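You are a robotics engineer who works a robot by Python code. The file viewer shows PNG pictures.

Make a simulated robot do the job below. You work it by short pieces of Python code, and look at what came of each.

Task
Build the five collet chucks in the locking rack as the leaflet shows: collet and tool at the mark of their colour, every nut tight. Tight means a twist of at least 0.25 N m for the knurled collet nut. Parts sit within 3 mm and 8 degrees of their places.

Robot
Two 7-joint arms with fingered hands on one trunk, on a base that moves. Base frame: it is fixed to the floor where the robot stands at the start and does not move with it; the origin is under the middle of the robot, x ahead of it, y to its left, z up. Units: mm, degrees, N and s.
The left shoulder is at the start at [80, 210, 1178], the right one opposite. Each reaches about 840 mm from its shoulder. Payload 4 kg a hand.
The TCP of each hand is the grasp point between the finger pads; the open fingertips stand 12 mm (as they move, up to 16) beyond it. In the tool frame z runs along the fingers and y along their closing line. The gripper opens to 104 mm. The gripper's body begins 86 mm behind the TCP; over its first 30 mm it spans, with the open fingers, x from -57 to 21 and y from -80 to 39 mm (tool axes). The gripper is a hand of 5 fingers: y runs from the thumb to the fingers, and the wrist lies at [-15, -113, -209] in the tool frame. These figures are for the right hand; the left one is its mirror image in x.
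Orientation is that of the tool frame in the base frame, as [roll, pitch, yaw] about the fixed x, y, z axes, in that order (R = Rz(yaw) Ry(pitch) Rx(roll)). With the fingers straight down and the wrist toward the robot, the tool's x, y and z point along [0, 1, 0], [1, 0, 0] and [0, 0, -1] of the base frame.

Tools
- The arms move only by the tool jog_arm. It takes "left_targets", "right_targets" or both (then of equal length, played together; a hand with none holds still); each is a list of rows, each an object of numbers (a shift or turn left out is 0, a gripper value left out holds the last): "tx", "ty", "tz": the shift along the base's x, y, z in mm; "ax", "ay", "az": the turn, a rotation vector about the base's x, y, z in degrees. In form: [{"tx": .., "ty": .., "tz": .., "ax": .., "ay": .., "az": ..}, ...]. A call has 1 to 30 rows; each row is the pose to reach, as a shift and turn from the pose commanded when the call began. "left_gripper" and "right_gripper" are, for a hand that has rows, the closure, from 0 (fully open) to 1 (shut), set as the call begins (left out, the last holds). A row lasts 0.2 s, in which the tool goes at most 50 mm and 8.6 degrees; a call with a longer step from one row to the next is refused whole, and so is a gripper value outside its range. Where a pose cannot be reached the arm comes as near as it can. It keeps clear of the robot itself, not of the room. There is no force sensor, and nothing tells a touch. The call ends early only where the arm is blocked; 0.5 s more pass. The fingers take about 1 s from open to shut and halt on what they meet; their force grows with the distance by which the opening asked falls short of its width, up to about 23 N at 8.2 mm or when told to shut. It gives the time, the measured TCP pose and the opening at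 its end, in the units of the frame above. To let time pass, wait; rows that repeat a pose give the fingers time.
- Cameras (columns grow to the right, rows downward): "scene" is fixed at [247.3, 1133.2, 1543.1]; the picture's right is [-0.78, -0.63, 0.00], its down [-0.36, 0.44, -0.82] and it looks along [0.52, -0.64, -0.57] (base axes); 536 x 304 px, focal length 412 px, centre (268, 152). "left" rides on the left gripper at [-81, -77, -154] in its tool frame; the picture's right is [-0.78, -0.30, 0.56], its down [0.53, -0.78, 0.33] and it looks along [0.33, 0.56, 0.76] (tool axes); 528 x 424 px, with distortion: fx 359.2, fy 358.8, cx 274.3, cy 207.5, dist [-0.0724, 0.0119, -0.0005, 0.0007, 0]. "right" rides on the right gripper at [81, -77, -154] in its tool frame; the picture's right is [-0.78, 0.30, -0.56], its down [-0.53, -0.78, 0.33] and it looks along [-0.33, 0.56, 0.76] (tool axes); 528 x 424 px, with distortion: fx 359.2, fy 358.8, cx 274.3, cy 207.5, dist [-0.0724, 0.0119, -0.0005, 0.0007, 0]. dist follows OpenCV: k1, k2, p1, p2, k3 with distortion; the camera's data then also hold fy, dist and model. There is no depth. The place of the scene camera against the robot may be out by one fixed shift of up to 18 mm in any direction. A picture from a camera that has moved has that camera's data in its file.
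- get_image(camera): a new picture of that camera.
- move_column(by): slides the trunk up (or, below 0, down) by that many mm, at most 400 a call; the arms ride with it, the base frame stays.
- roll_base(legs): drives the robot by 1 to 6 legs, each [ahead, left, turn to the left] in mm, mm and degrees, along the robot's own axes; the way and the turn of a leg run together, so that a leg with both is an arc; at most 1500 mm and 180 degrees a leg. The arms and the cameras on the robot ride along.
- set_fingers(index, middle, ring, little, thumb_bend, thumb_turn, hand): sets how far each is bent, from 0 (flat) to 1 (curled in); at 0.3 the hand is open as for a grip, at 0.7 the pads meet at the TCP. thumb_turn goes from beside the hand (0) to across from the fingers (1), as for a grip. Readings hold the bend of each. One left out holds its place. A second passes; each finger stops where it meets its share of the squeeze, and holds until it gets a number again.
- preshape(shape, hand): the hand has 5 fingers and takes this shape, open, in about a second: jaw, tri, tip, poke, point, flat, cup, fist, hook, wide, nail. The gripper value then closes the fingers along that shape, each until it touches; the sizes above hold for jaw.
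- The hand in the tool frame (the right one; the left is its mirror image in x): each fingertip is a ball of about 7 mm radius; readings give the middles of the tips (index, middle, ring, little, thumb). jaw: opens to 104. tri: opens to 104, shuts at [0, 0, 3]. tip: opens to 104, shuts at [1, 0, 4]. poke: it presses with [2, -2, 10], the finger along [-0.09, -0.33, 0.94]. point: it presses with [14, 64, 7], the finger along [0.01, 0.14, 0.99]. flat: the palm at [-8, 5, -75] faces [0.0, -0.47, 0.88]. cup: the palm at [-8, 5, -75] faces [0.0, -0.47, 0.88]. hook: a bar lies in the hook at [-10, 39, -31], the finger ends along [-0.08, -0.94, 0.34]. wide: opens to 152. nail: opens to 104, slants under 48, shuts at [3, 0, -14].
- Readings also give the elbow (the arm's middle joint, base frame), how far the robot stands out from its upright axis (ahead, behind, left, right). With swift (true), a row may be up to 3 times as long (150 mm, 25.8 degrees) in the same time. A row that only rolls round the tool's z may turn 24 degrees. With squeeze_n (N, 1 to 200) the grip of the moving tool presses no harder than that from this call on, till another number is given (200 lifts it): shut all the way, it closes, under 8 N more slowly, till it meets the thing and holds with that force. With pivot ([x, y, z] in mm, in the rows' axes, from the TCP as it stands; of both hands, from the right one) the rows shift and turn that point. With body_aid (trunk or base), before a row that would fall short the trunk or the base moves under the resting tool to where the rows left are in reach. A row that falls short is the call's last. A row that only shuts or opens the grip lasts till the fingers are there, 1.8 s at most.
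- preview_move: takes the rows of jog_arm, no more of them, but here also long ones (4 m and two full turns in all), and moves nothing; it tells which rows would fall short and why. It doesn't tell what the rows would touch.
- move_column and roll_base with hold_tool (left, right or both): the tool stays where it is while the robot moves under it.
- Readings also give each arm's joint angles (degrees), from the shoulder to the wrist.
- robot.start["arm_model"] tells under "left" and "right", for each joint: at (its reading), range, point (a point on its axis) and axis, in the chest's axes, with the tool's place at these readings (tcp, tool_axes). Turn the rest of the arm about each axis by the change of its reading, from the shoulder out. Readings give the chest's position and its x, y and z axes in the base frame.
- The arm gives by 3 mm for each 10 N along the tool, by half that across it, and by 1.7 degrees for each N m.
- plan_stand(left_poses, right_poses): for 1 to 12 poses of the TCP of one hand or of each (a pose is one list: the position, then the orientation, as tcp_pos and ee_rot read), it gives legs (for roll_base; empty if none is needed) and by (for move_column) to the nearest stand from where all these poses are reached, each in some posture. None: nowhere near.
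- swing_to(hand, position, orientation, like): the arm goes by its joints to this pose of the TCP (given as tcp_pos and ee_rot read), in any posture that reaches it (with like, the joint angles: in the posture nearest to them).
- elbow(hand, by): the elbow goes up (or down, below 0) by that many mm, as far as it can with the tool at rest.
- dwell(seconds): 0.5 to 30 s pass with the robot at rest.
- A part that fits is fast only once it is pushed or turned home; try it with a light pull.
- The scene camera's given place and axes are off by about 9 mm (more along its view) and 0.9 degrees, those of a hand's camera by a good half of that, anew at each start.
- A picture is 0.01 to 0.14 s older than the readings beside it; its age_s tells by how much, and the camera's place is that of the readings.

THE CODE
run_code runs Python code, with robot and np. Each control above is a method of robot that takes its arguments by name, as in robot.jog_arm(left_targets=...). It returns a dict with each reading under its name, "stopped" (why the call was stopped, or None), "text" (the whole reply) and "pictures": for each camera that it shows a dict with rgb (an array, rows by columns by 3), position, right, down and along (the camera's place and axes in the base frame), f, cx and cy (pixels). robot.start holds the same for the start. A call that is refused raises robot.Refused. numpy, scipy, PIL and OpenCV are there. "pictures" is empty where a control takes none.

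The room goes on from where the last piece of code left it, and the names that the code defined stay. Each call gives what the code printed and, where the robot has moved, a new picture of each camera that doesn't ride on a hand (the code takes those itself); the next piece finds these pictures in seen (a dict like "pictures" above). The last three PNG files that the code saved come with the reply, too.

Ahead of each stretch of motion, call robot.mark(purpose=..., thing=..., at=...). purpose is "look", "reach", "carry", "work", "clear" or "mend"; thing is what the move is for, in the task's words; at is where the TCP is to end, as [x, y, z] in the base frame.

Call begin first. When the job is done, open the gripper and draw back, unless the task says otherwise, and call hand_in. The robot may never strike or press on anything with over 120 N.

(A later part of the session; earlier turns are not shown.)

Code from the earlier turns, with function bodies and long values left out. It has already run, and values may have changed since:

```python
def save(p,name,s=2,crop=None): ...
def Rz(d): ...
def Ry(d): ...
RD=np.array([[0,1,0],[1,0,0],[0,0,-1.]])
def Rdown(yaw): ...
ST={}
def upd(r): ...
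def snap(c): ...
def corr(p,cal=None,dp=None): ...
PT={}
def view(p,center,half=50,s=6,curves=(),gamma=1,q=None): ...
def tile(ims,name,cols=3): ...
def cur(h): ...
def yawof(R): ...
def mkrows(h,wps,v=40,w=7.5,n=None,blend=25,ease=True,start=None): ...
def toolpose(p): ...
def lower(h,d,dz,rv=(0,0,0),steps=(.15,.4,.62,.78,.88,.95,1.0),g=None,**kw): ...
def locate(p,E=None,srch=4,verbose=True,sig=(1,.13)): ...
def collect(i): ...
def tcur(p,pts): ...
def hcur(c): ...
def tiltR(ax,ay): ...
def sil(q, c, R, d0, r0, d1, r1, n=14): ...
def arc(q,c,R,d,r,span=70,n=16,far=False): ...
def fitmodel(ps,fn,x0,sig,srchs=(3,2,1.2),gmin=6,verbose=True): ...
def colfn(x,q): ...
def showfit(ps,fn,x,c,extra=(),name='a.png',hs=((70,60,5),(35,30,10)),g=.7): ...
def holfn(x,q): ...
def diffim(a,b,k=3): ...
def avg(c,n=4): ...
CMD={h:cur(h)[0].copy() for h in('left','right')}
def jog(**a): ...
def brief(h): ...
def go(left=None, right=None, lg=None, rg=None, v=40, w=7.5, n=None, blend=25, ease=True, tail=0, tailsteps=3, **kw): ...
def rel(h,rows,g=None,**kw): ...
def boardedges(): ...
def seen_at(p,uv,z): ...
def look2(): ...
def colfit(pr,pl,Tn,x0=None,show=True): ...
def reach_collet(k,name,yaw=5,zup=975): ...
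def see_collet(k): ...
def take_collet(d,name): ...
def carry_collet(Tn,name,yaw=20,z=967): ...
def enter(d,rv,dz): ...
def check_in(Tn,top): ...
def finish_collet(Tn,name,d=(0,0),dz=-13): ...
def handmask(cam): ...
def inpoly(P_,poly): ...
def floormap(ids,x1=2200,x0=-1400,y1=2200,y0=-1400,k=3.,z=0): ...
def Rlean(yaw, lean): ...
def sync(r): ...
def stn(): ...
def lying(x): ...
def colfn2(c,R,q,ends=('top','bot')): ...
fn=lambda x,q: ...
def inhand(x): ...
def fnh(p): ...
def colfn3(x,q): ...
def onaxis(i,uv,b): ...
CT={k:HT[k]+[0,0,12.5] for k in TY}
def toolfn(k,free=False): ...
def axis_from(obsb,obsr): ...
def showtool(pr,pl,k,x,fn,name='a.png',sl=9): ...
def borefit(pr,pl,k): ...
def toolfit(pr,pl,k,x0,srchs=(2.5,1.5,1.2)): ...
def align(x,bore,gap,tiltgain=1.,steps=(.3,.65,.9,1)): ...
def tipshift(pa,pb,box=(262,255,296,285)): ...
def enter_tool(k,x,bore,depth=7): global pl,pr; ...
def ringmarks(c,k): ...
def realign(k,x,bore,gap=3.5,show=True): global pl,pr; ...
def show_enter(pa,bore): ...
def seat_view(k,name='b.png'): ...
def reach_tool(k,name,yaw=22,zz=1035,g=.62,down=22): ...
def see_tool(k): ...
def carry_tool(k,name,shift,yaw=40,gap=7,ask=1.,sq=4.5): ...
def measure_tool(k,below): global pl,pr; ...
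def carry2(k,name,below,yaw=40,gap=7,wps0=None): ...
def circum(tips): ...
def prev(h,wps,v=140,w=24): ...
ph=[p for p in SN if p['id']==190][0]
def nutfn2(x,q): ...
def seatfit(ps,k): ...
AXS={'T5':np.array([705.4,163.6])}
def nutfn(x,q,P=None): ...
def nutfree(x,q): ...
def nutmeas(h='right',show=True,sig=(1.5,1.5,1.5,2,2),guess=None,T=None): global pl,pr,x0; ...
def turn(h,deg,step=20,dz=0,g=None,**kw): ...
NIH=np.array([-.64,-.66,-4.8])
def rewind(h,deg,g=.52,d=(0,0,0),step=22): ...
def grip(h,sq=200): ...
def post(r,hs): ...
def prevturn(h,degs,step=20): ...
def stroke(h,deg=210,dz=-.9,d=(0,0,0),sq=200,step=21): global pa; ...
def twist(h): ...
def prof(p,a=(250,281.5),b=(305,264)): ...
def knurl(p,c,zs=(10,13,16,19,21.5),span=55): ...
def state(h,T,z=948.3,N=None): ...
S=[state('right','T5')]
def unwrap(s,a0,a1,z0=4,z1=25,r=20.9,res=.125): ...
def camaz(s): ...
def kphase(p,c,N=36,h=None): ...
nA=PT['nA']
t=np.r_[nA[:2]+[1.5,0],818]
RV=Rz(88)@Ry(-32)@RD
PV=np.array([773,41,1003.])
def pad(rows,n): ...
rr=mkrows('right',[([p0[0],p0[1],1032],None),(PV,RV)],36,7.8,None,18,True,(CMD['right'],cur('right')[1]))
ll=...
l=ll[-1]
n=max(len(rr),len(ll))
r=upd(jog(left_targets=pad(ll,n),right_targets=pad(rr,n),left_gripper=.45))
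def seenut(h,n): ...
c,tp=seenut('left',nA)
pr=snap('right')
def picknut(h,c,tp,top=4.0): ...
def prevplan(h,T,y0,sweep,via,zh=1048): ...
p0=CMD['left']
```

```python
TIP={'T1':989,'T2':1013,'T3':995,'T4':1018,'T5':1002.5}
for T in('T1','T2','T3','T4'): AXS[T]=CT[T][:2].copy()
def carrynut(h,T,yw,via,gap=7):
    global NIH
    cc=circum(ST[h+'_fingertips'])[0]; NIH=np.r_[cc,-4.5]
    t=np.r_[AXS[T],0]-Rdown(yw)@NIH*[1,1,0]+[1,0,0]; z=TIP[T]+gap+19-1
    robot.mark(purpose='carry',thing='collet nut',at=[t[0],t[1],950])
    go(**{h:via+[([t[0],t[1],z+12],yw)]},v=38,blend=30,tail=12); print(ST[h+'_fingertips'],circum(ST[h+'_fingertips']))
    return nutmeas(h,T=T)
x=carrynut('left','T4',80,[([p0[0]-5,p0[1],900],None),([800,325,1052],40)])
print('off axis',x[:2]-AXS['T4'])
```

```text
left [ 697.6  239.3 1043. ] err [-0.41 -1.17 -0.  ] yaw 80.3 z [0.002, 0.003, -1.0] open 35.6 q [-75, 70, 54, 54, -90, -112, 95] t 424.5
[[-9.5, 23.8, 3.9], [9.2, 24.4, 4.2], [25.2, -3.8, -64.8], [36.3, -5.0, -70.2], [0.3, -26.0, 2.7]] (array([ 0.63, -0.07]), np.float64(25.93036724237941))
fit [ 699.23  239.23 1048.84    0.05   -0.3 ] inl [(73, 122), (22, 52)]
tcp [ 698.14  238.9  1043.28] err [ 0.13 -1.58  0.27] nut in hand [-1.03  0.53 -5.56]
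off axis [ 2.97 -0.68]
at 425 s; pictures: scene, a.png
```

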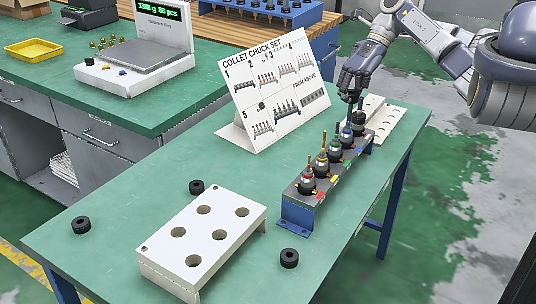

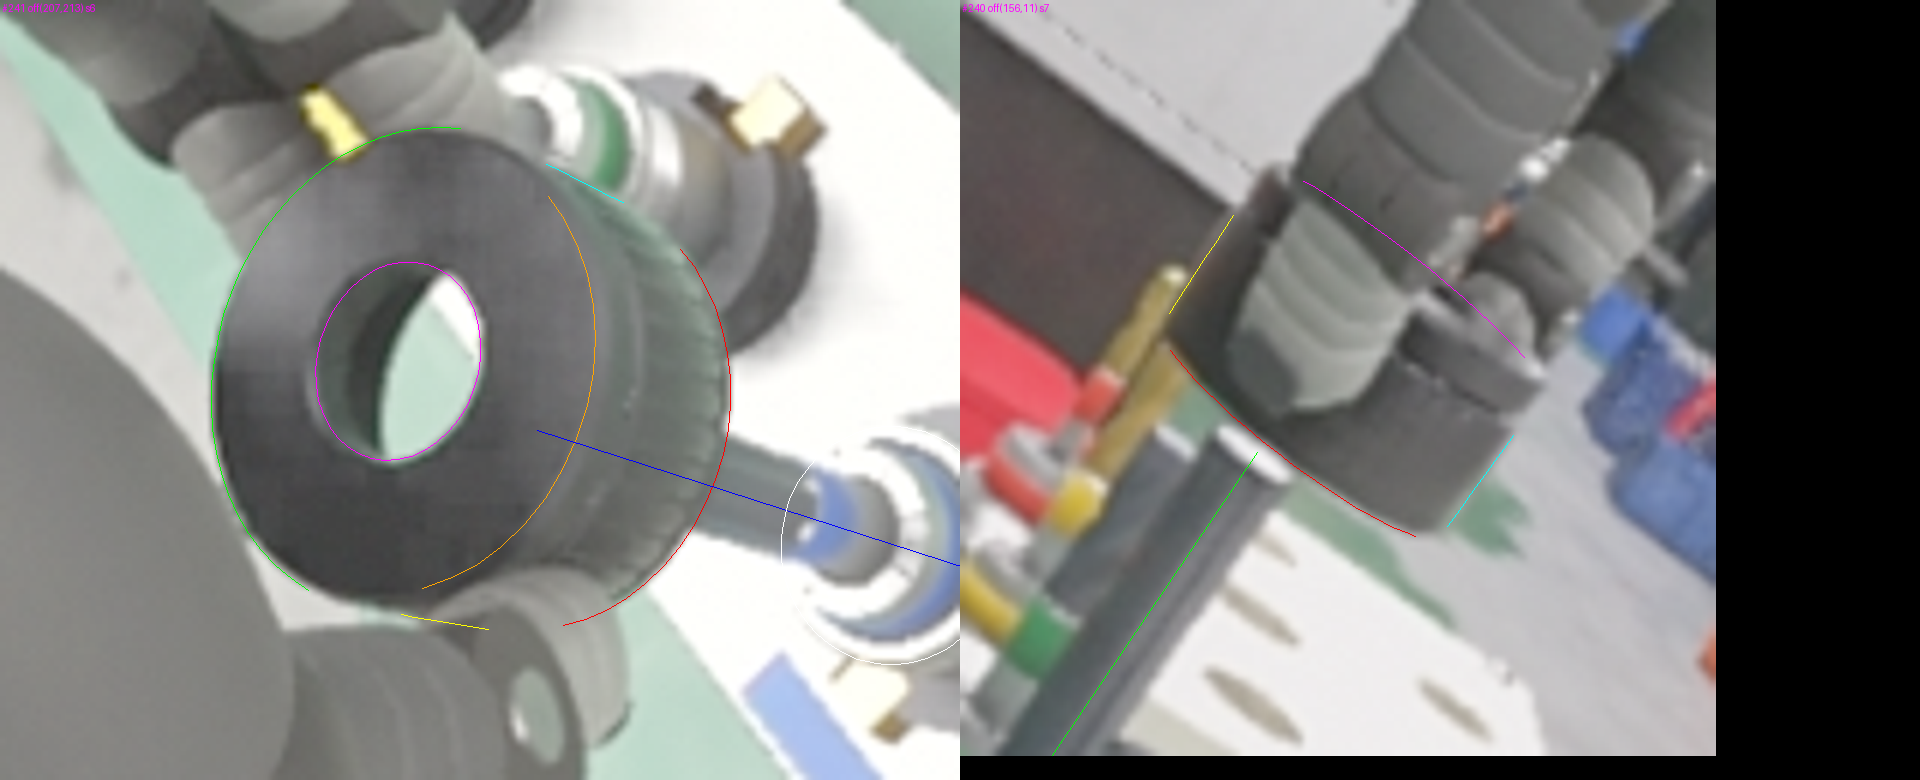

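```python
NIH=np.array([-.5,.3,-5.4])
def overtool(h,T,x,ztop):
    d=AXS[T]-x[:2]; dz=ztop-x[2]
    rel(h,[(d[0]*.7,d[1]*.7,-5),(d[0],d[1],-12),(d[0],d[1],-19),(d[0],d[1],-26),(d[0],d[1],(dz-26)/2),(d[0],d[1],dz)]); print(ST[h+'_fingertips'])
    x=nutmeas(h,T=T); print('off axis',x[:2]-AXS[T]); return x
x=overtool('left','T4',x,1006)
```

```text
left [ 693.3  240.7 1001.2] err [-1.74 -0.45  1.04] yaw 80.3 z [0.002, 0.003, -1.0] open 35.6 q [-77, 67, 59, 54, -90, -107, 98] t 426.2
[[-9.5, 23.8, 3.9], [9.2, 22.2, 4.3], [25.2, -3.8, -64.8], [36.3, -5.0, -70.2], [-0.9, -26.0, 3.1]]
fit [ 696.08  240.93 1006.27    0.4    -0.88] inl [(65, 122), (22, 52)]
tcp [ 694.73  240.63 1000.52] err [-0.31 -0.52  0.36] nut in hand [-1.3   0.55 -5.74]
off axis [-0.18  1.03]
at 426 s; pictures: scene, a.png
```

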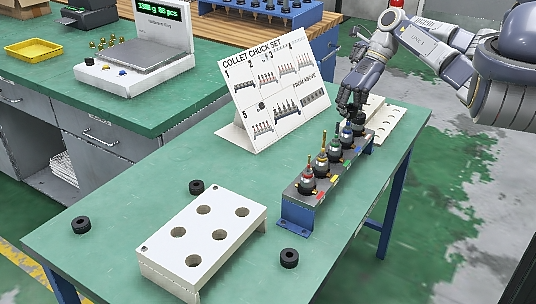

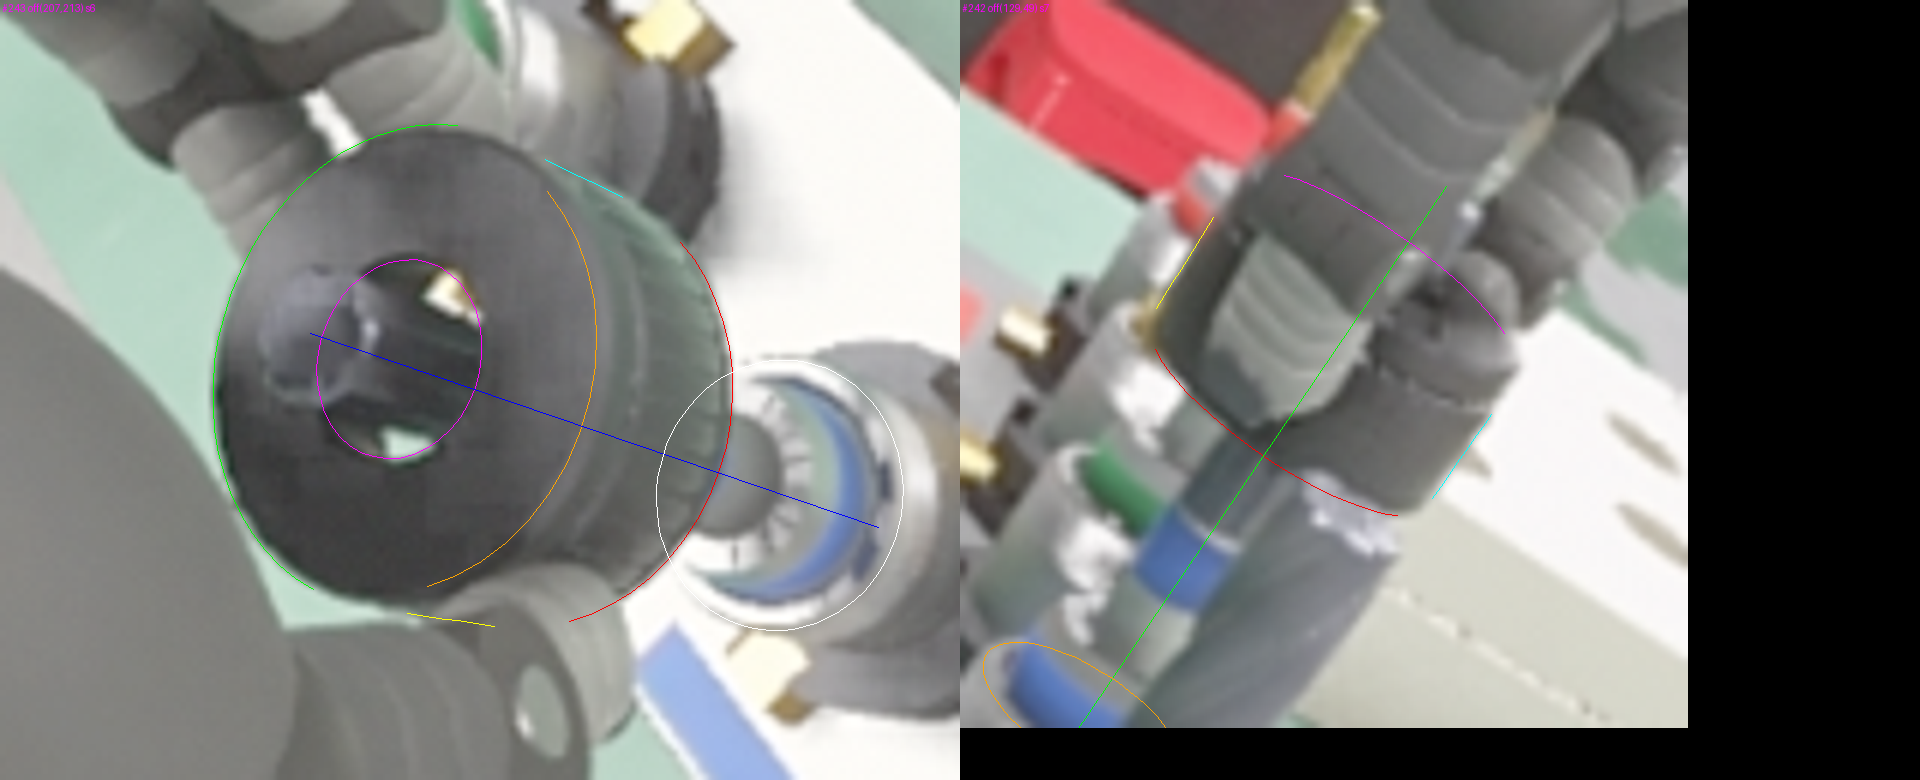

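```python
NIH=np.array([-1.1,.4,-5.6])
def torim(h,T,x,ztop=957.5,gain=.7):
    d=(AXS[T]-x[:2])*gain; dz=ztop-x[2]; n=max(3,int(np.ceil(-dz/12))+1)
    rel(h,[(d[0]*min(1,(i+1)/2),d[1]*min(1,(i+1)/2),dz*(1-(1-(i+1)/n)**1.5)) for i in range(n)]); print(ST[h+'_fingertips'])
    x=nutmeas(h,T=T); print('off axis',x[:2]-AXS[T]); return x
x=torim('left','T4',x)
```

```text
left [692.9 239.7 950.8] err [-2.27 -0.73 -0.59] yaw 80.3 z [0.002, 0.003, -1.0] open 35.6 q [-76, 64, 62, 50, -88, -102, 104] t 427.6
[[-9.5, 23.8, 3.9], [9.2, 22.2, 4.3], [25.2, -3.8, -64.8], [36.3, -5.0, -70.2], [-0.9, -26.0, 3.1]]
fit [696.62 239.16 957.31   3.39   1.22] inl [(60, 122), (21, 122)]
tcp [694.77 239.52 951.79] err [-0.4  -0.91  0.4 ] nut in hand [-1.9  -0.02 -5.52]
off axis [ 0.36 -0.74]
at 428 s; pictures: scene, a.png
```

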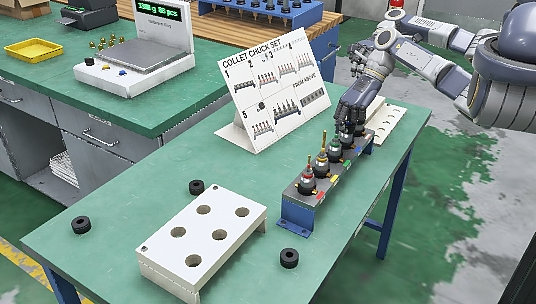

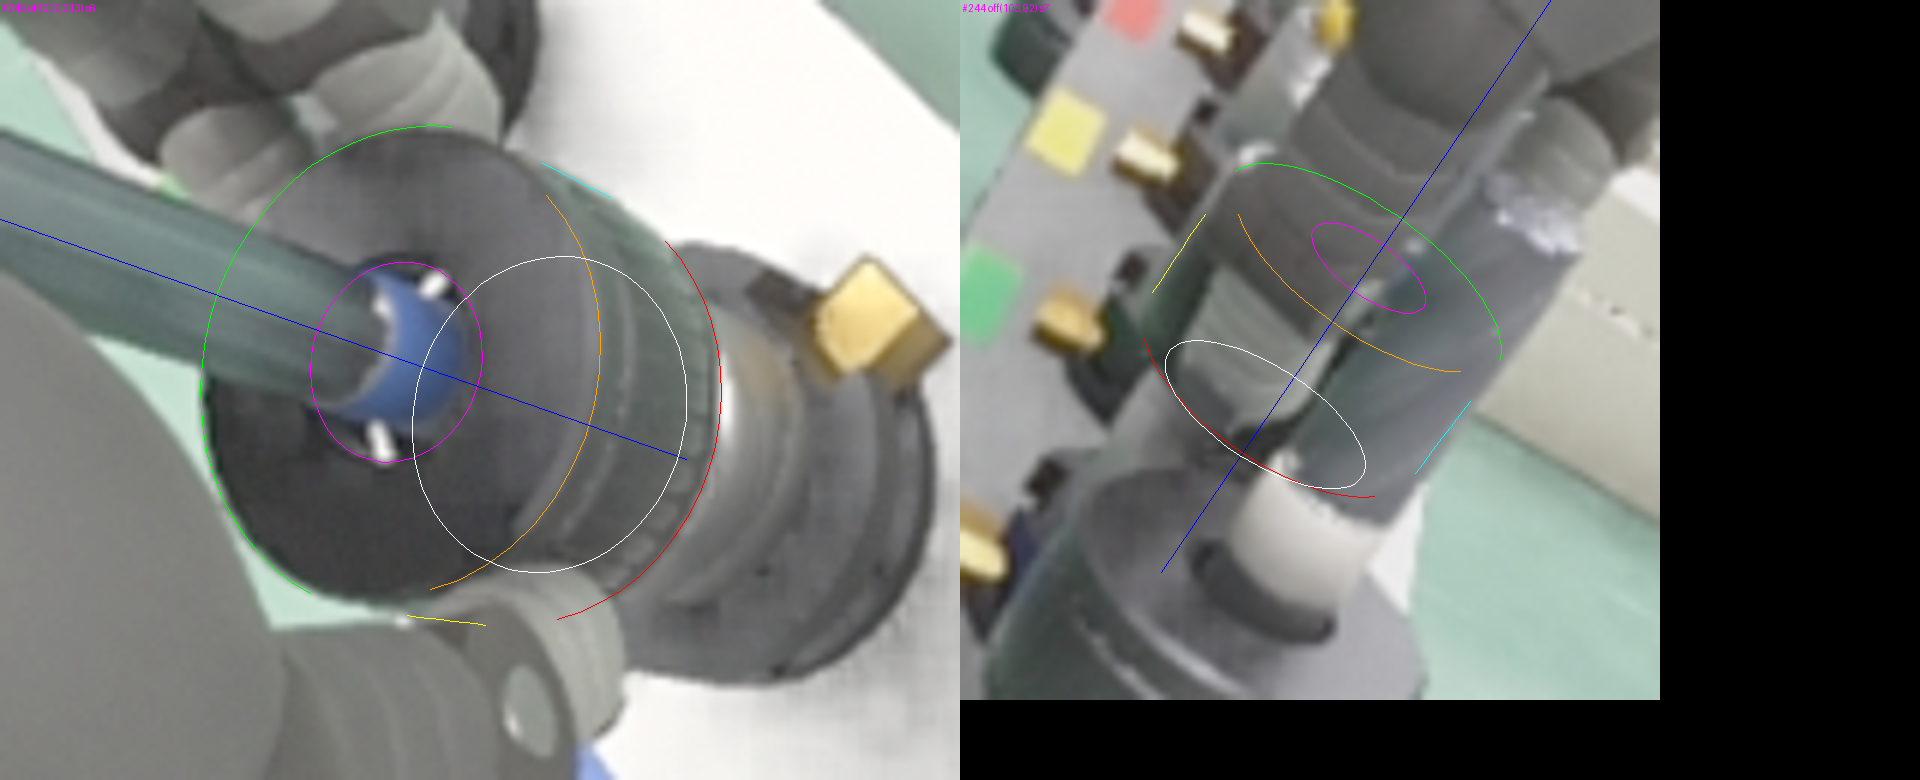

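```python
def seatnut(h,T,x,push=2.5):
    d=(AXS[T]-x[:2])*.6; dz=954.4-x[2]-push
    rel(h,[(d[0],d[1],dz*.45),(d[0],d[1],dz*.78),(d[0],d[1],dz)]); print(ST[h+'_fingertips'])
def own(h,T,z,show=True,sig=(1,1,1.5,.7,.7)):
    global ph
    ph=snap(h); locate(ph,verbose=False); tp,tR=toolpose(ph); c=np.r_[AXS[T],z]
    x=fitmodel([ph],nutfn,np.r_[c,0,0],sig,(3,2,1.2),gmin=5); print('tcp',tp,'err',tp-CMD[h],'nut in hand',tR.T@(x[:3]-tp))
    if show: tile([view(ph,x[:3]-[0,0,8],(80,65),6,nutfn(x,corr(ph)),.55)],'a.png')
    return x
seatnut('left','T4',x); x=own('left','T4',954.4); PA=[ph]
prevturn('left',[-235,235],23.5)
if abs(x[2]-954.4)<1.5:
    robot.mark(purpose='work',thing='collet nut',at=cur('left')[0].tolist())
    turn('left',-235,19.6,dz=-.5); x=own('left','T4',953.4); print('twist',twist('left'))
```

```text
left [694.  240.2 947.3] err [-0.95 -0.68  1.32] yaw 80.3 z [0.004, 0.005, -1.0] open 35.6 q [-76, 64, 62, 49, -88, -102, 104] t 428.5
[[-9.5, 23.8, 3.9], [9.0, 23.9, 3.8], [25.2, -3.8, -64.8], [36.3, -5.0, -70.2], [-0.6, -26.1, 1.8]]
fit [696.33 240.15 954.32  -0.01  -0.22] inl [(55, 122)]
tcp [694.9  239.35 948.44] err [-0.05 -1.53  2.46] nut in hand [-1.3   1.06 -5.86]
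[-235, 235] 20 every row is in reach
left [693.8 240.5 948.1] err [-1.15 -0.38  2.62] yaw -154.7 z [-0.001, 0.005, -1.0] open 33.0 q [-29, 59, -9, 37, 40, -116, -117] t 431.8
turn lag -0.0 [[-8.1, 23.8, 3.4], [7.4, 23.4, 4.4], [25.2, -3.8, -64.8], [36.3, -5.0, -70.2], [-0.2, -27.1, 3.3]]
fit [695.3  237.2  951.07  -2.4   -0.52] inl [(41, 122)]
tcp [695.33 237.96 947.35] err [ 0.38 -2.92  1.87] nut in hand [ 0.66  0.35 -3.73]
twist 0.14999999999999963
at 432 s; pictures: scene, a.png
```

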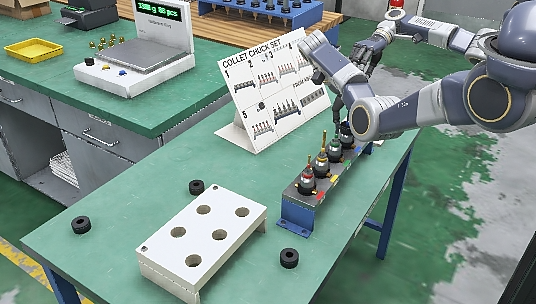

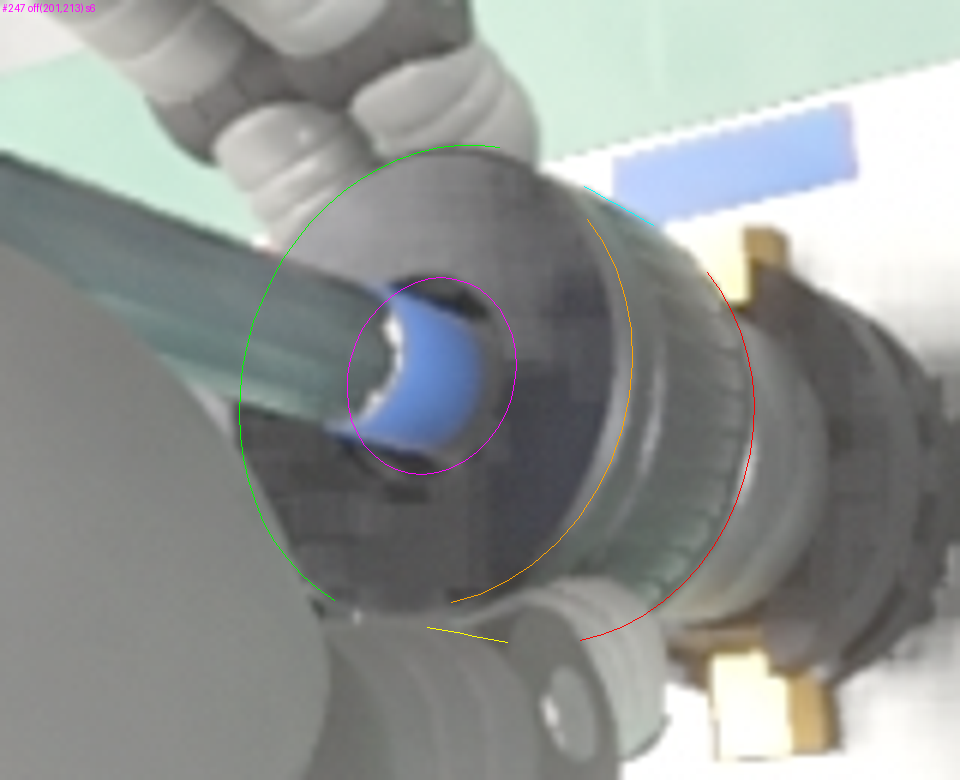

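```python
def stroke(h,T,deg,tot,dz=-.8,d=(0,0,0),sq=10,step=21.5,fwd=None):
    y0=yawof(cur(h)[1]); rewind(h,deg,d=d,step=23.6); y1=yawof(cur(h)[1])
    if abs((y1-y0-deg+180)%360-180)>5: print('rewind short'); return None
    grip(h,sq); own(h,T,954.4-tot/240,show=False); PA.append(ph)
    return turn(h,-(fwd or deg),step,dz=dz)
def gaps(PA,name='b.png'):
    c=(275,275) if PA[0]['cam']=='right' else (274,275)
    tile([view(p,c,(32,28),8,[],.6) for p in PA],name)
prevturn('left',[235,-235],23.5)
tot=235; lag=stroke('left','T4',235,tot,d=(0,0,.3)); tot+=235; print(twist('left')); gaps(PA)
```

```text
[235, -235] 20 every row is in reach
left [694.1 239.3 944.8] err [-0.85 -1.58 -0.98] yaw 80.4 z [0.006, 0.006, -1.0] open 49.5 q [-64, 54, 24, 49, -55, -115, 110] t 435.5
left [694.6 239.1 944.7] err [-0.35 -1.78 -1.08] yaw 80.4 z [0.005, 0.006, -1.0] open 34.6 q [-64, 54, 24, 49, -55, -115, 109] t 436.6
[[-9.3, 23.8, 3.6], [8.4, 23.7, 4.2], [25.7, -6.6, -57.2], [35.9, -7.6, -64.4], [-0.1, -26.2, 3.5]] (array([-0.59, -0.44]), np.float64(25.761447682902354))
fit [695.66 240.   952.85  -0.26  -0.49] inl [(54, 122)]
tcp [695.59 238.63 945.85] err [ 0.63 -2.25  0.07] nut in hand [ 0.13  1.41 -6.99]
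left [694.  239.2 944.8] err [-0.95 -1.68 -0.18] yaw -155.0 z [-0.01, 0.001, -1.0] open 33.6 q [-29, 59, -9, 36, 40, -116, -117] t 439.4
turn lag -0.4 [[-9.2, 22.7, 3.7], [8.9, 22.8, 3.4], [25.1, -3.4, -65.8], [37.8, -5.4, -69.6], [-0.1, -26.2, 3.5]]
0.04999999999999946
at 439 s; pictures: scene, b.png
```

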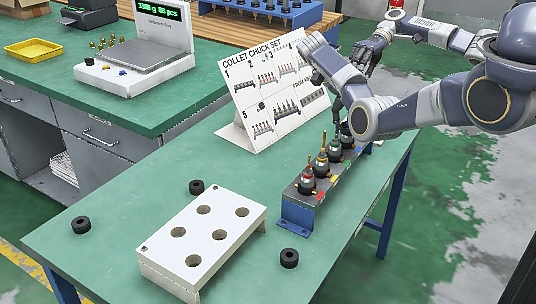

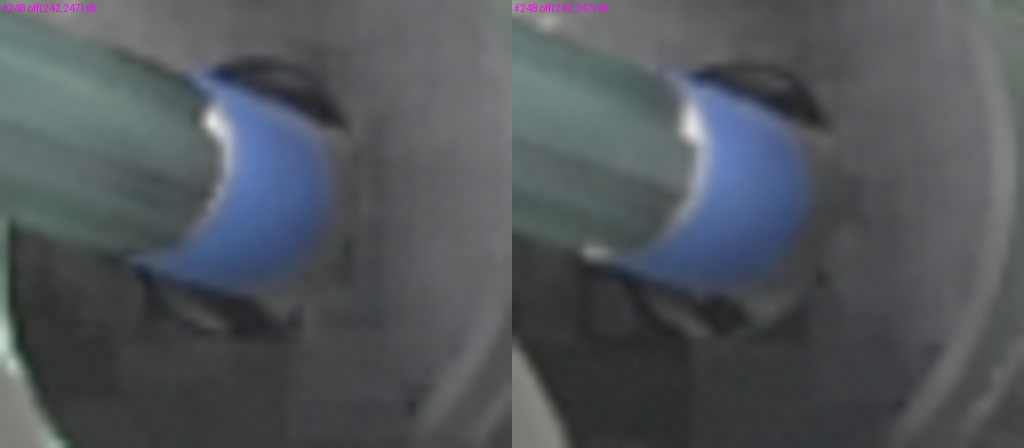

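```python
for i in range(4):
    lag=stroke('left','T4',235,tot,d=(0,.8 if i==0 else 0,.8))
    if lag is None: break
    tot+=235; print('TOTAL',tot,'twist',twist('left'))
    if lag>.5 or abs(twist('left'))>2.5: break
gaps(PA)
```

```text
left [693.1 240.5 945.8] err [-1.85 -1.18  0.02] yaw 80.4 z [-0.001, 0.004, -1.0] open 49.0 q [-64, 54, 26, 49, -56, -115, 108] t 443.0
left [693.6 240.3 947.2] err [-1.35 -1.38  1.42] yaw 80.1 z [-0.001, 0.007, -1.0] open 33.8 q [-65, 54, 25, 50, -56, -115, 108] t 444.1
[[-8.8, 23.8, 3.9], [9.1, 23.6, 3.5], [25.0, -6.6, -56.2], [36.4, -7.5, -63.9], [-0.2, -26.6, 2.5]] (array([-0.12, -0.65]), np.float64(25.947139504026772))
fit [695.17 240.04 952.26  -0.08  -0.5 ] inl [(58, 122)]
tcp [694.33 239.68 946.52] err [-0.62 -2.    0.74] nut in hand [-0.76  0.54 -5.73]
left [693.6 239.  946.1] err [-1.35 -2.68  1.12] yaw -154.7 z [-0.008, -0.004, -1.0] open 30.9 q [-29, 59, -8, 36, 40, -116, -118] t 446.8
turn lag 0.2 [[-8.0, 24.1, 4.0], [9.1, 23.6, 3.5], [24.0, -4.5, -65.9], [37.0, -6.8, -70.2], [0.6, -25.9, 3.6]]
TOTAL 705 twist 0.050000000000000155
left [694.2 241.2 946.4] err [-0.75 -0.48  0.62] yaw 80.3 z [0.005, 0.006, -1.0] open 50.0 q [-64, 54, 25, 50, -56, -115, 109] t 450.5
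left [694.  239.  945.8] err [-0.95 -2.68  0.02] yaw 80.3 z [0.004, 0.005, -1.0] open 34.0 q [-64, 54, 25, 49, -56, -115, 109] t 452.0
[[-7.7, 24.4, 3.8], [8.6, 23.0, 4.1], [25.1, -6.9, -60.5], [36.0, -8.4, -67.5], [0.1, -26.2, 2.8]] (array([-1.63, -0.57]), np.float64(25.692452453217378))
fit [695.36 240.18 951.94  -0.35  -0.26] inl [(52, 122)]
tcp [695.5  240.07 946.01] err [ 0.55 -1.61  0.23] nut in hand [ 0.13  0.12 -5.94]
left [693.9 239.8 945.3] err [-1.05 -1.88  0.32] yaw -154.9 z [-0.005, 0.003, -1.0] open 33.9 q [-29, 59, -9, 37, 40, -116, -117] t 454.6
turn lag -0.2 [[-7.7, 24.4, 3.8], [8.6, 23.0, 4.1], [24.9, -4.7, -65.2], [36.6, -4.5, -71.1], [0.7, -25.5, 2.9]]
TOTAL 940 twist 0.2500000000000002
left [692.8 241.5 946.8] err [-2.15 -0.18  1.02] yaw 80.3 z [0.008, 0.006, -1.0] open 49.1 q [-64, 53, 24, 50, -55, -116, 109] t 458.4
left [693.  241.  945.2] err [-1.95 -0.68 -0.58] yaw 80.1 z [0.008, 0.004, -1.0] open 34.7 q [-64, 53, 24, 50, -55, -115, 109] t 459.5
[[-7.7, 24.2, 3.8], [9.7, 21.5, 3.1], [25.1, -7.2, -57.4], [36.5, -8.3, -63.4], [-0.2, -26.8, 2.2]] (array([-2.72, -1.12]), np.float64(25.80425936364617))
fit [695.39 240.   950.52  -0.36  -0.03] inl [(45, 122)]
tcp [695.06 240.35 945.82] err [ 0.1  -1.34  0.04] nut in hand [-0.42 -0.26 -4.7 ]
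left [692.8 239.4 945.8] err [-2.15 -2.28  0.82] yaw -155.0 z [-0.011, 0.003, -1.0] open 34.3 q [-29, 59, -9, 36, 41, -116, -117] t 462.3
turn lag -0.1 [[-7.7, 24.2, 3.8], [9.7, 21.5, 3.1], [26.5, -4.6, -66.3], [37.2, -6.4, -71.5], [1.5, -26.2, 3.3]]
TOTAL 1175 twist 0.5000000000000004
left [693.9 240.9 946.1] err [-1.05 -0.78  0.32] yaw 80.3 z [0.004, 0.003, -1.0] open 50.2 q [-64, 53, 23, 50, -54, -116, 109] t 466.1
left [693.8 241.3 946.3] err [-1.15 -0.38  0.52] yaw 80.5 z [0.002, 0.003, -1.0] open 38.4 q [-64, 53, 23, 50, -54, -116, 109] t 467.2
[[-8.5, 25.7, 3.8], [8.8, 23.4, 4.0], [24.9, -7.1, -55.6], [36.7, -7.5, -62.1], [-0.6, -29.2, 3.4]] (array([-3.32, -1.57]), np.float64(27.760431463201346))
fit [695.44 240.55 949.54  -0.44   0.45] inl [(56, 122)]
tcp [694.52 241.34 946.15] err [-0.43 -0.34  0.37] nut in hand [-1.05 -0.61 -3.39]
left [693.8 239.7 945.7] err [-1.15 -1.98  0.72] yaw -155.0 z [-0.008, 0.0, -1.0] open 33.6 q [-29, 59, -9, 37, 41, -116, -117] t 469.9
turn lag -0.5 [[-8.6, 24.0, 4.3], [8.7, 22.7, 3.7], [25.3, -5.6, -65.9], [37.3, -5.9, -70.7], [-0.6, -25.9, 3.4]]
TOTAL 1410 twist -0.6499999999999998
at 470 s; pictures: scene, b.png
```

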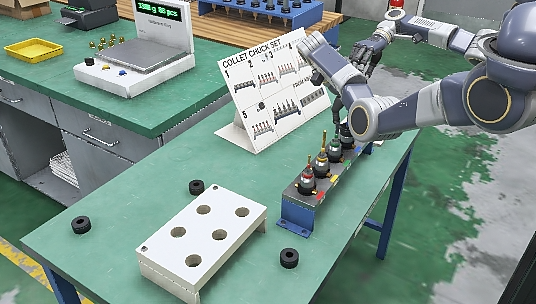

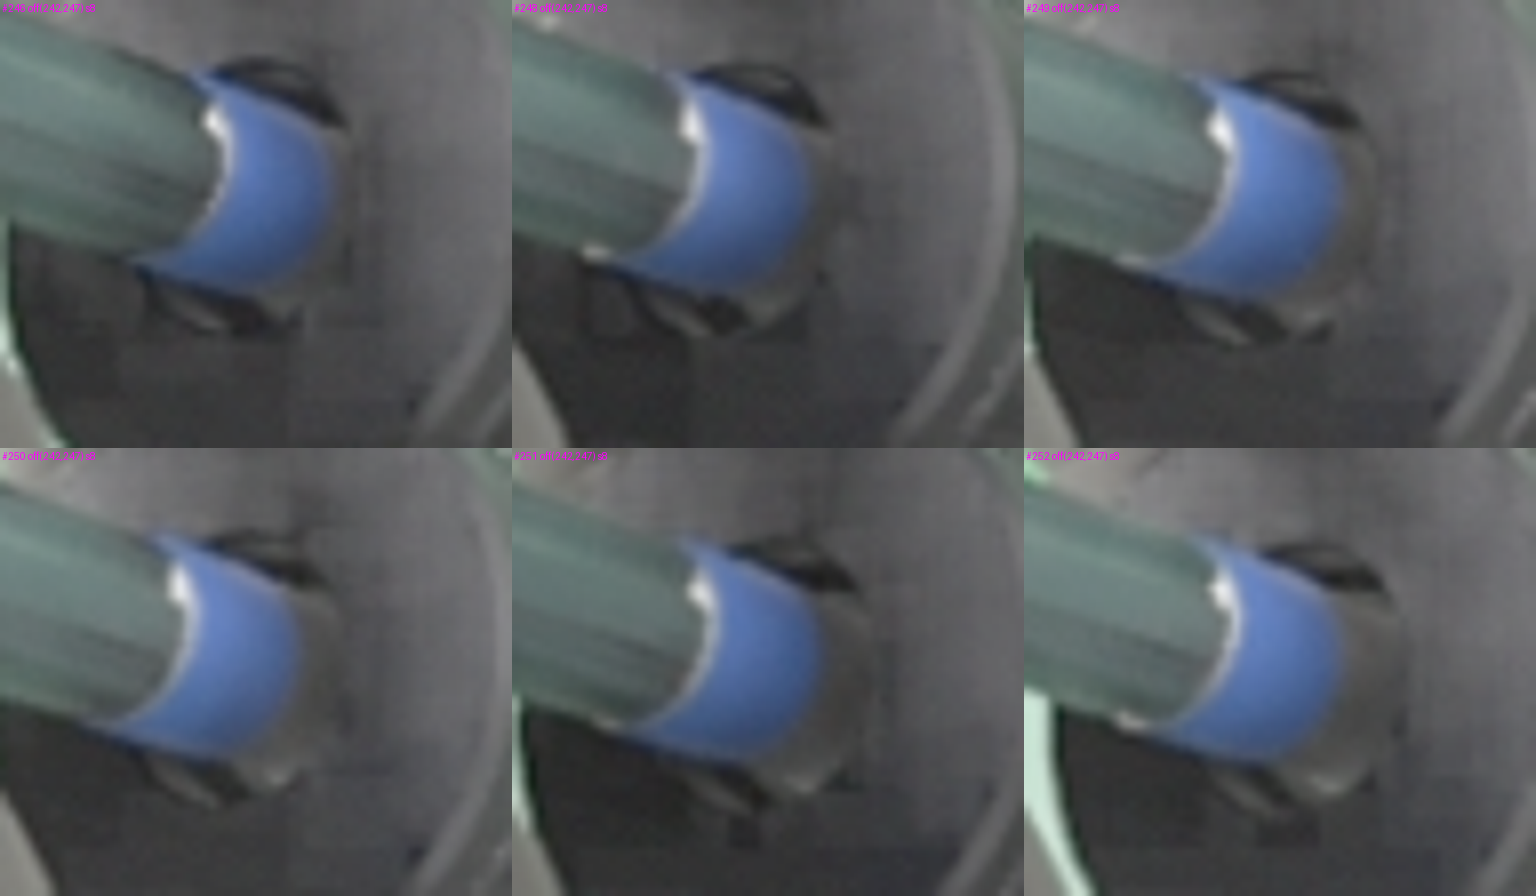

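```python
def tighten(h,T,first=60,step=15,nmax=9,lagmax=.75):
    global S
    S=[state(h,T,N=36)]; a=0; lags=[0]
    for i in range(nmax):
        d=first if i==0 else step; n=max(2,int(np.ceil(d/20)))
        rel(h,[(0,0,0,0,0,-d*(j+1)/n) for j in range(n)]); a+=d
        S.append(state(h,T,N=36)); lags.append((S[-1]['yaw']-S[0]['yaw']+a+180)%360-180)
        rise=lags[-1]-min(lags[-4:]); print('   turned',a,'lag %.2f rise %.2f'%(lags[-1],rise))
        if rise>=lagmax or abs(S[-1]['tw']-S[0]['tw'])>4 or ST[h+'_opening']<24: break
    tile([view(s['p'],(255 if h=='right' else 293,282),(70,65),4,[],.5) for s in S[-6:]],'a.png')
    return a
rewind('left',215,d=(0.3,-.3,-.6),step=23.6); grip('left',200)
a=tighten('left','T4')
```

```text
left [693.4 240.1 944.7] err [-1.85 -1.28  0.32] yaw 60.4 z [0.007, 0.006, -1.0] open 50.5 q [-60, 44, 8, 62, -45, -113, 94] t 473.7
left [693.3 240.1 944.4] err [-1.95 -1.28  0.02] yaw 60.2 z [0.003, 0.002, -1.0] open 36.0 q [-60, 44, 8, 62, -45, -113, 94] t 474.8
[[-8.5, 25.0, 5.1], [9.5, 24.0, 2.7], [24.5, -6.9, -58.4], [35.7, -7.7, -64.3], [-0.4, -25.3, 1.7]] (array([-0.84,  0.43]), np.float64(25.735507958001865))
yaw 60.20 cam 60.23 twist -0.9 [[-8.5, 25.0, 5.1], [9.5, 24.0, 2.7], [-0.4, -25.3, 1.7]] tcp [694.19 238.94 945.01] knurl [2.7 6.3]
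left [693.1 241.  943.9] err [-2.15 -0.38 -0.48] yaw 0.4 z [0.005, -0.003, -1.0] open 32.9 q [-52, 25, 2, 92, -26, -88, 38] t 475.9
yaw 0.40 cam 0.32 twist -0.9 [[-8.9, 24.1, 3.7], [9.6, 21.9, 2.5], [-0.6, -25.0, 2.5]] tcp [694.23 240.74 944.5 ] knurl [2.8 0.6]
   turned 60 lag 0.20 rise 0.20
left [694.4 241.2 943.6] err [-0.85 -0.18 -0.78] yaw -14.6 z [0.008, -0.002, -1.0] open 31.2 q [-48, 23, 3, 95, -16, -83, 22] t 476.7
yaw -14.60 cam -14.49 twist -0.6 [[-8.9, 24.1, 3.7], [8.8, 23.0, 2.6], [-0.6, -25.0, 2.5]] tcp [694.62 241.23 944.27] knurl [3.2 5.4]
   turned 75 lag 0.20 rise 0.20
left [694.8 241.1 943.6] err [-0.45 -0.28 -0.78] yaw -29.3 z [0.004, -0.0, -1.0] open 32.1 q [-44, 23, 3, 96, -4, -81, 4] t 477.5
yaw -29.30 cam -29.36 twist -0.4 [[-8.9, 24.1, 3.7], [8.6, 21.8, 2.3], [-0.6, -25.0, 2.5]] tcp [694.92 241.29 944.27] knurl [3.3 1.7]
   turned 90 lag 0.50 rise 0.50
left [694.2 241.4 944.6] err [-1.05  0.02  0.22] yaw -44.2 z [0.001, -0.006, -1.0] open 31.9 q [-39, 24, 3, 94, 8, -82, -13] t 478.3
yaw -44.20 cam -44.16 twist -0.4 [[-8.9, 24.1, 3.7], [8.5, 23.5, 2.7], [-0.6, -24.5, 2.5]] tcp [695.07 241.48 944.75] knurl [3.2 8.7]
   turned 105 lag 0.60 rise 0.40
left [695.8 239.7 944.4] err [ 0.55 -1.68  0.02] yaw -59.0 z [-0.002, -0.007, -1.0] open 32.0 q [-35, 26, 3, 91, 18, -85, -30] t 479.1
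yaw -59.00 cam -59.02 twist -3.4 [[-8.2, 23.5, 4.1], [9.7, 21.8, 3.1], [-2.6, -25.5, 2.7]] tcp [695.48 241.16 944.47] knurl [3.2 7.3]
   turned 120 lag 0.80 rise 0.60
left [695.9 239.4 944.4] err [ 0.65 -1.98  0.02] yaw -73.8 z [-0.001, -0.004, -1.0] open 32.0 q [-33, 30, 4, 85, 26, -90, -45] t 479.9
yaw -73.80 cam -73.85 twist -3.4 [[-8.2, 23.5, 4.1], [9.7, 21.8, 3.1], [-2.6, -25.5, 2.7]] tcp [695.62 241.19 944.59] knurl [3.3 3.8]
   turned 135 lag 1.00 rise 0.50
left [695.1 239.  945.3] err [-0.15 -2.38  0.92] yaw -88.6 z [-0.003, -0.007, -1.0] open 32.0 q [-30, 35, 3, 78, 32, -96, -59] t 480.7
yaw -88.60 cam -88.70 twist -3.4 [[-8.2, 23.5, 4.1], [9.7, 21.8, 3.1], [-2.6, -25.5, 2.7]] tcp [695.84 241.06 944.73] knurl [2.6 0.3]
   turned 150 lag 1.20 rise 0.60
left [697.1 236.8 946.4] err [ 1.85 -4.58  2.02] yaw -104.2 z [0.003, -0.015, -1.0] open 25.7 q [-28, 40, 1, 70, 37, -101, -73] t 481.6
yaw -104.21 cam -104.51 twist 17.8 [[-9.1, 20.8, 4.1], [8.2, 17.5, 1.6], [17.4, -8.2, -4.3]] tcp [697.29 236.76 946.05] knurl [1.  0.4]
   turned 165 lag 0.59 rise 0.00
at 482 s; pictures: scene, a.png
```

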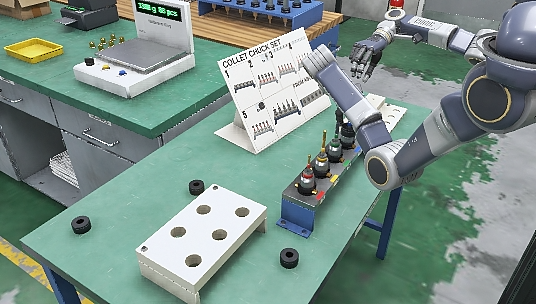

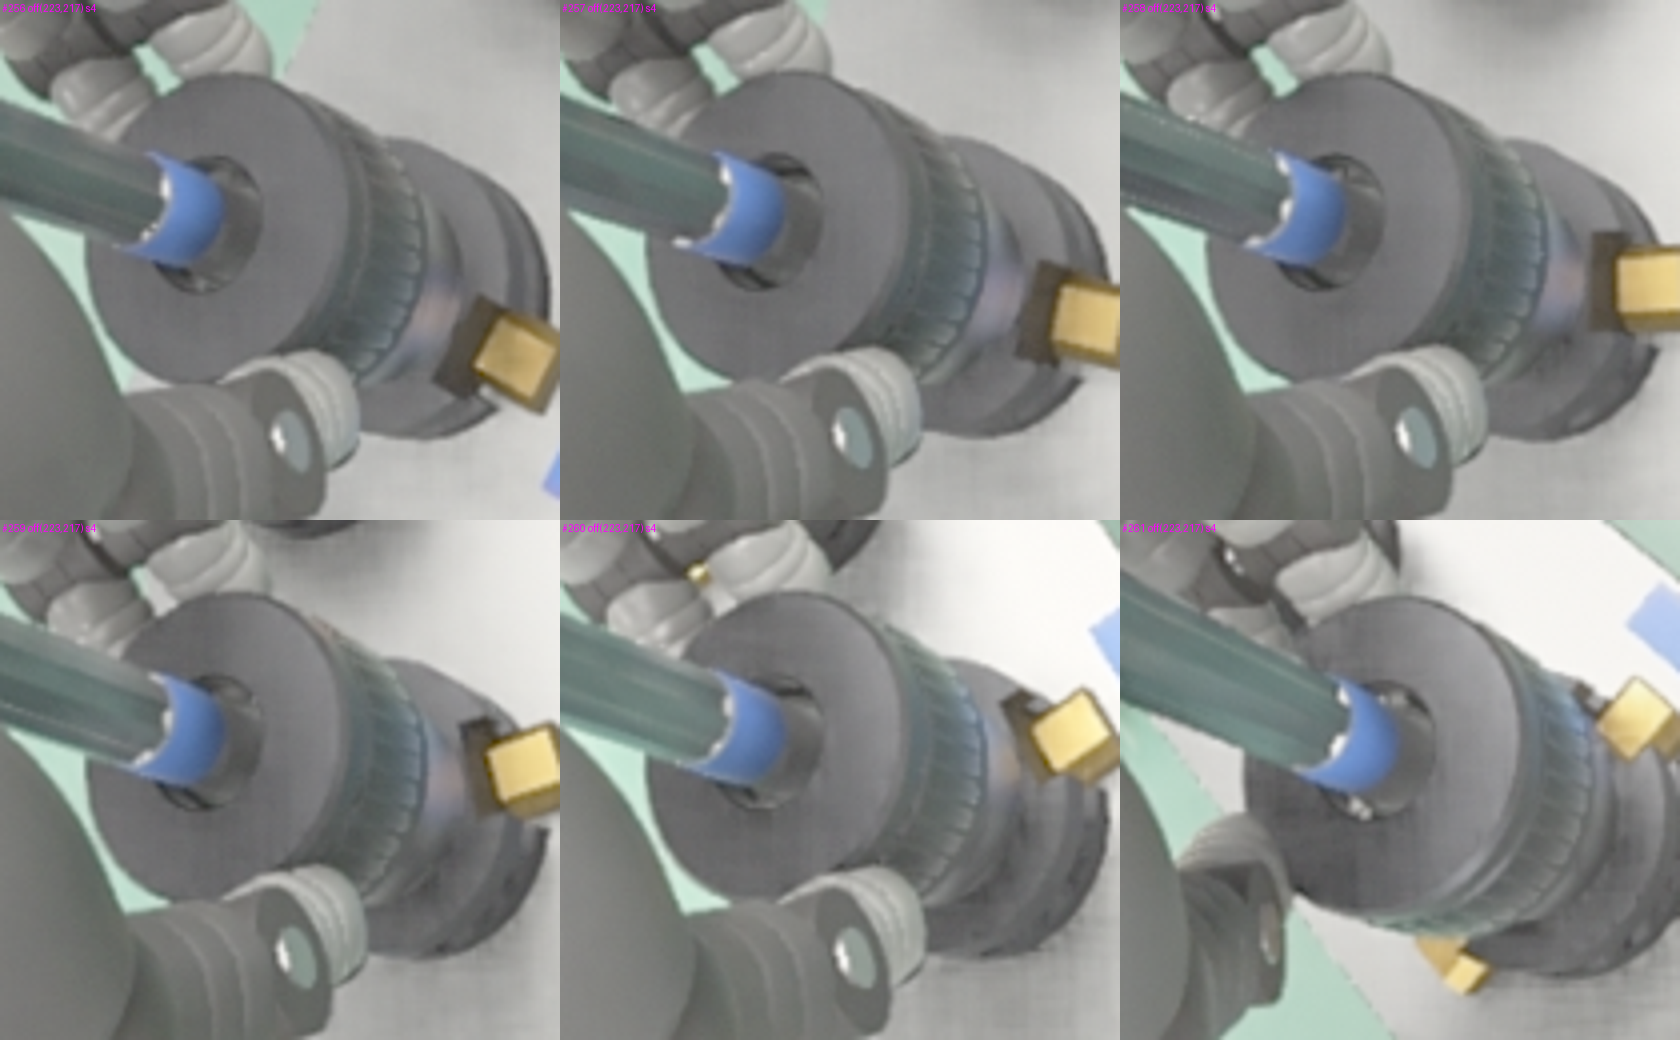

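```python
robot.mark(purpose='clear',thing='collet nut',at=(CMD['left']+[0,0,8]).tolist())
rel('left',[(0,0,3),(0,0,6),(0,0,8),(0,0,8),(0,0,8)],g=.5); S.append(state('left','T4',N=36)); print(S[-1]['c'])
az=camaz(S[-1])
tile([unwrap(s,az-45,az+85) for s in S[-4:]],'b.png',1)
pr=snap('right'); tile([view(S[-1]['p'],(293,282),(90,80),5,[],.5),view(pr,np.r_[AXS['T4'],950],(90,80),5,[],.6)],'a.png')
```

```text
left [692.  241.4 954.5] err [-3.25  0.02  2.12] yaw -104.7 z [-0.003, -0.006, -1.0] open 53.1 q [-28, 41, 1, 70, 37, -103, -72] t 483.1
yaw -104.70 cam -104.75 twist -0.3 [[-8.5, 33.6, 4.0], [8.6, 32.8, 3.9], [-0.3, -35.0, 2.9]] tcp [693.37 242.16 953.44] knurl [3.7 4.2]
[695.66 240.21 948.37]
at 483 s; pictures: scene, b.png, a.png
```

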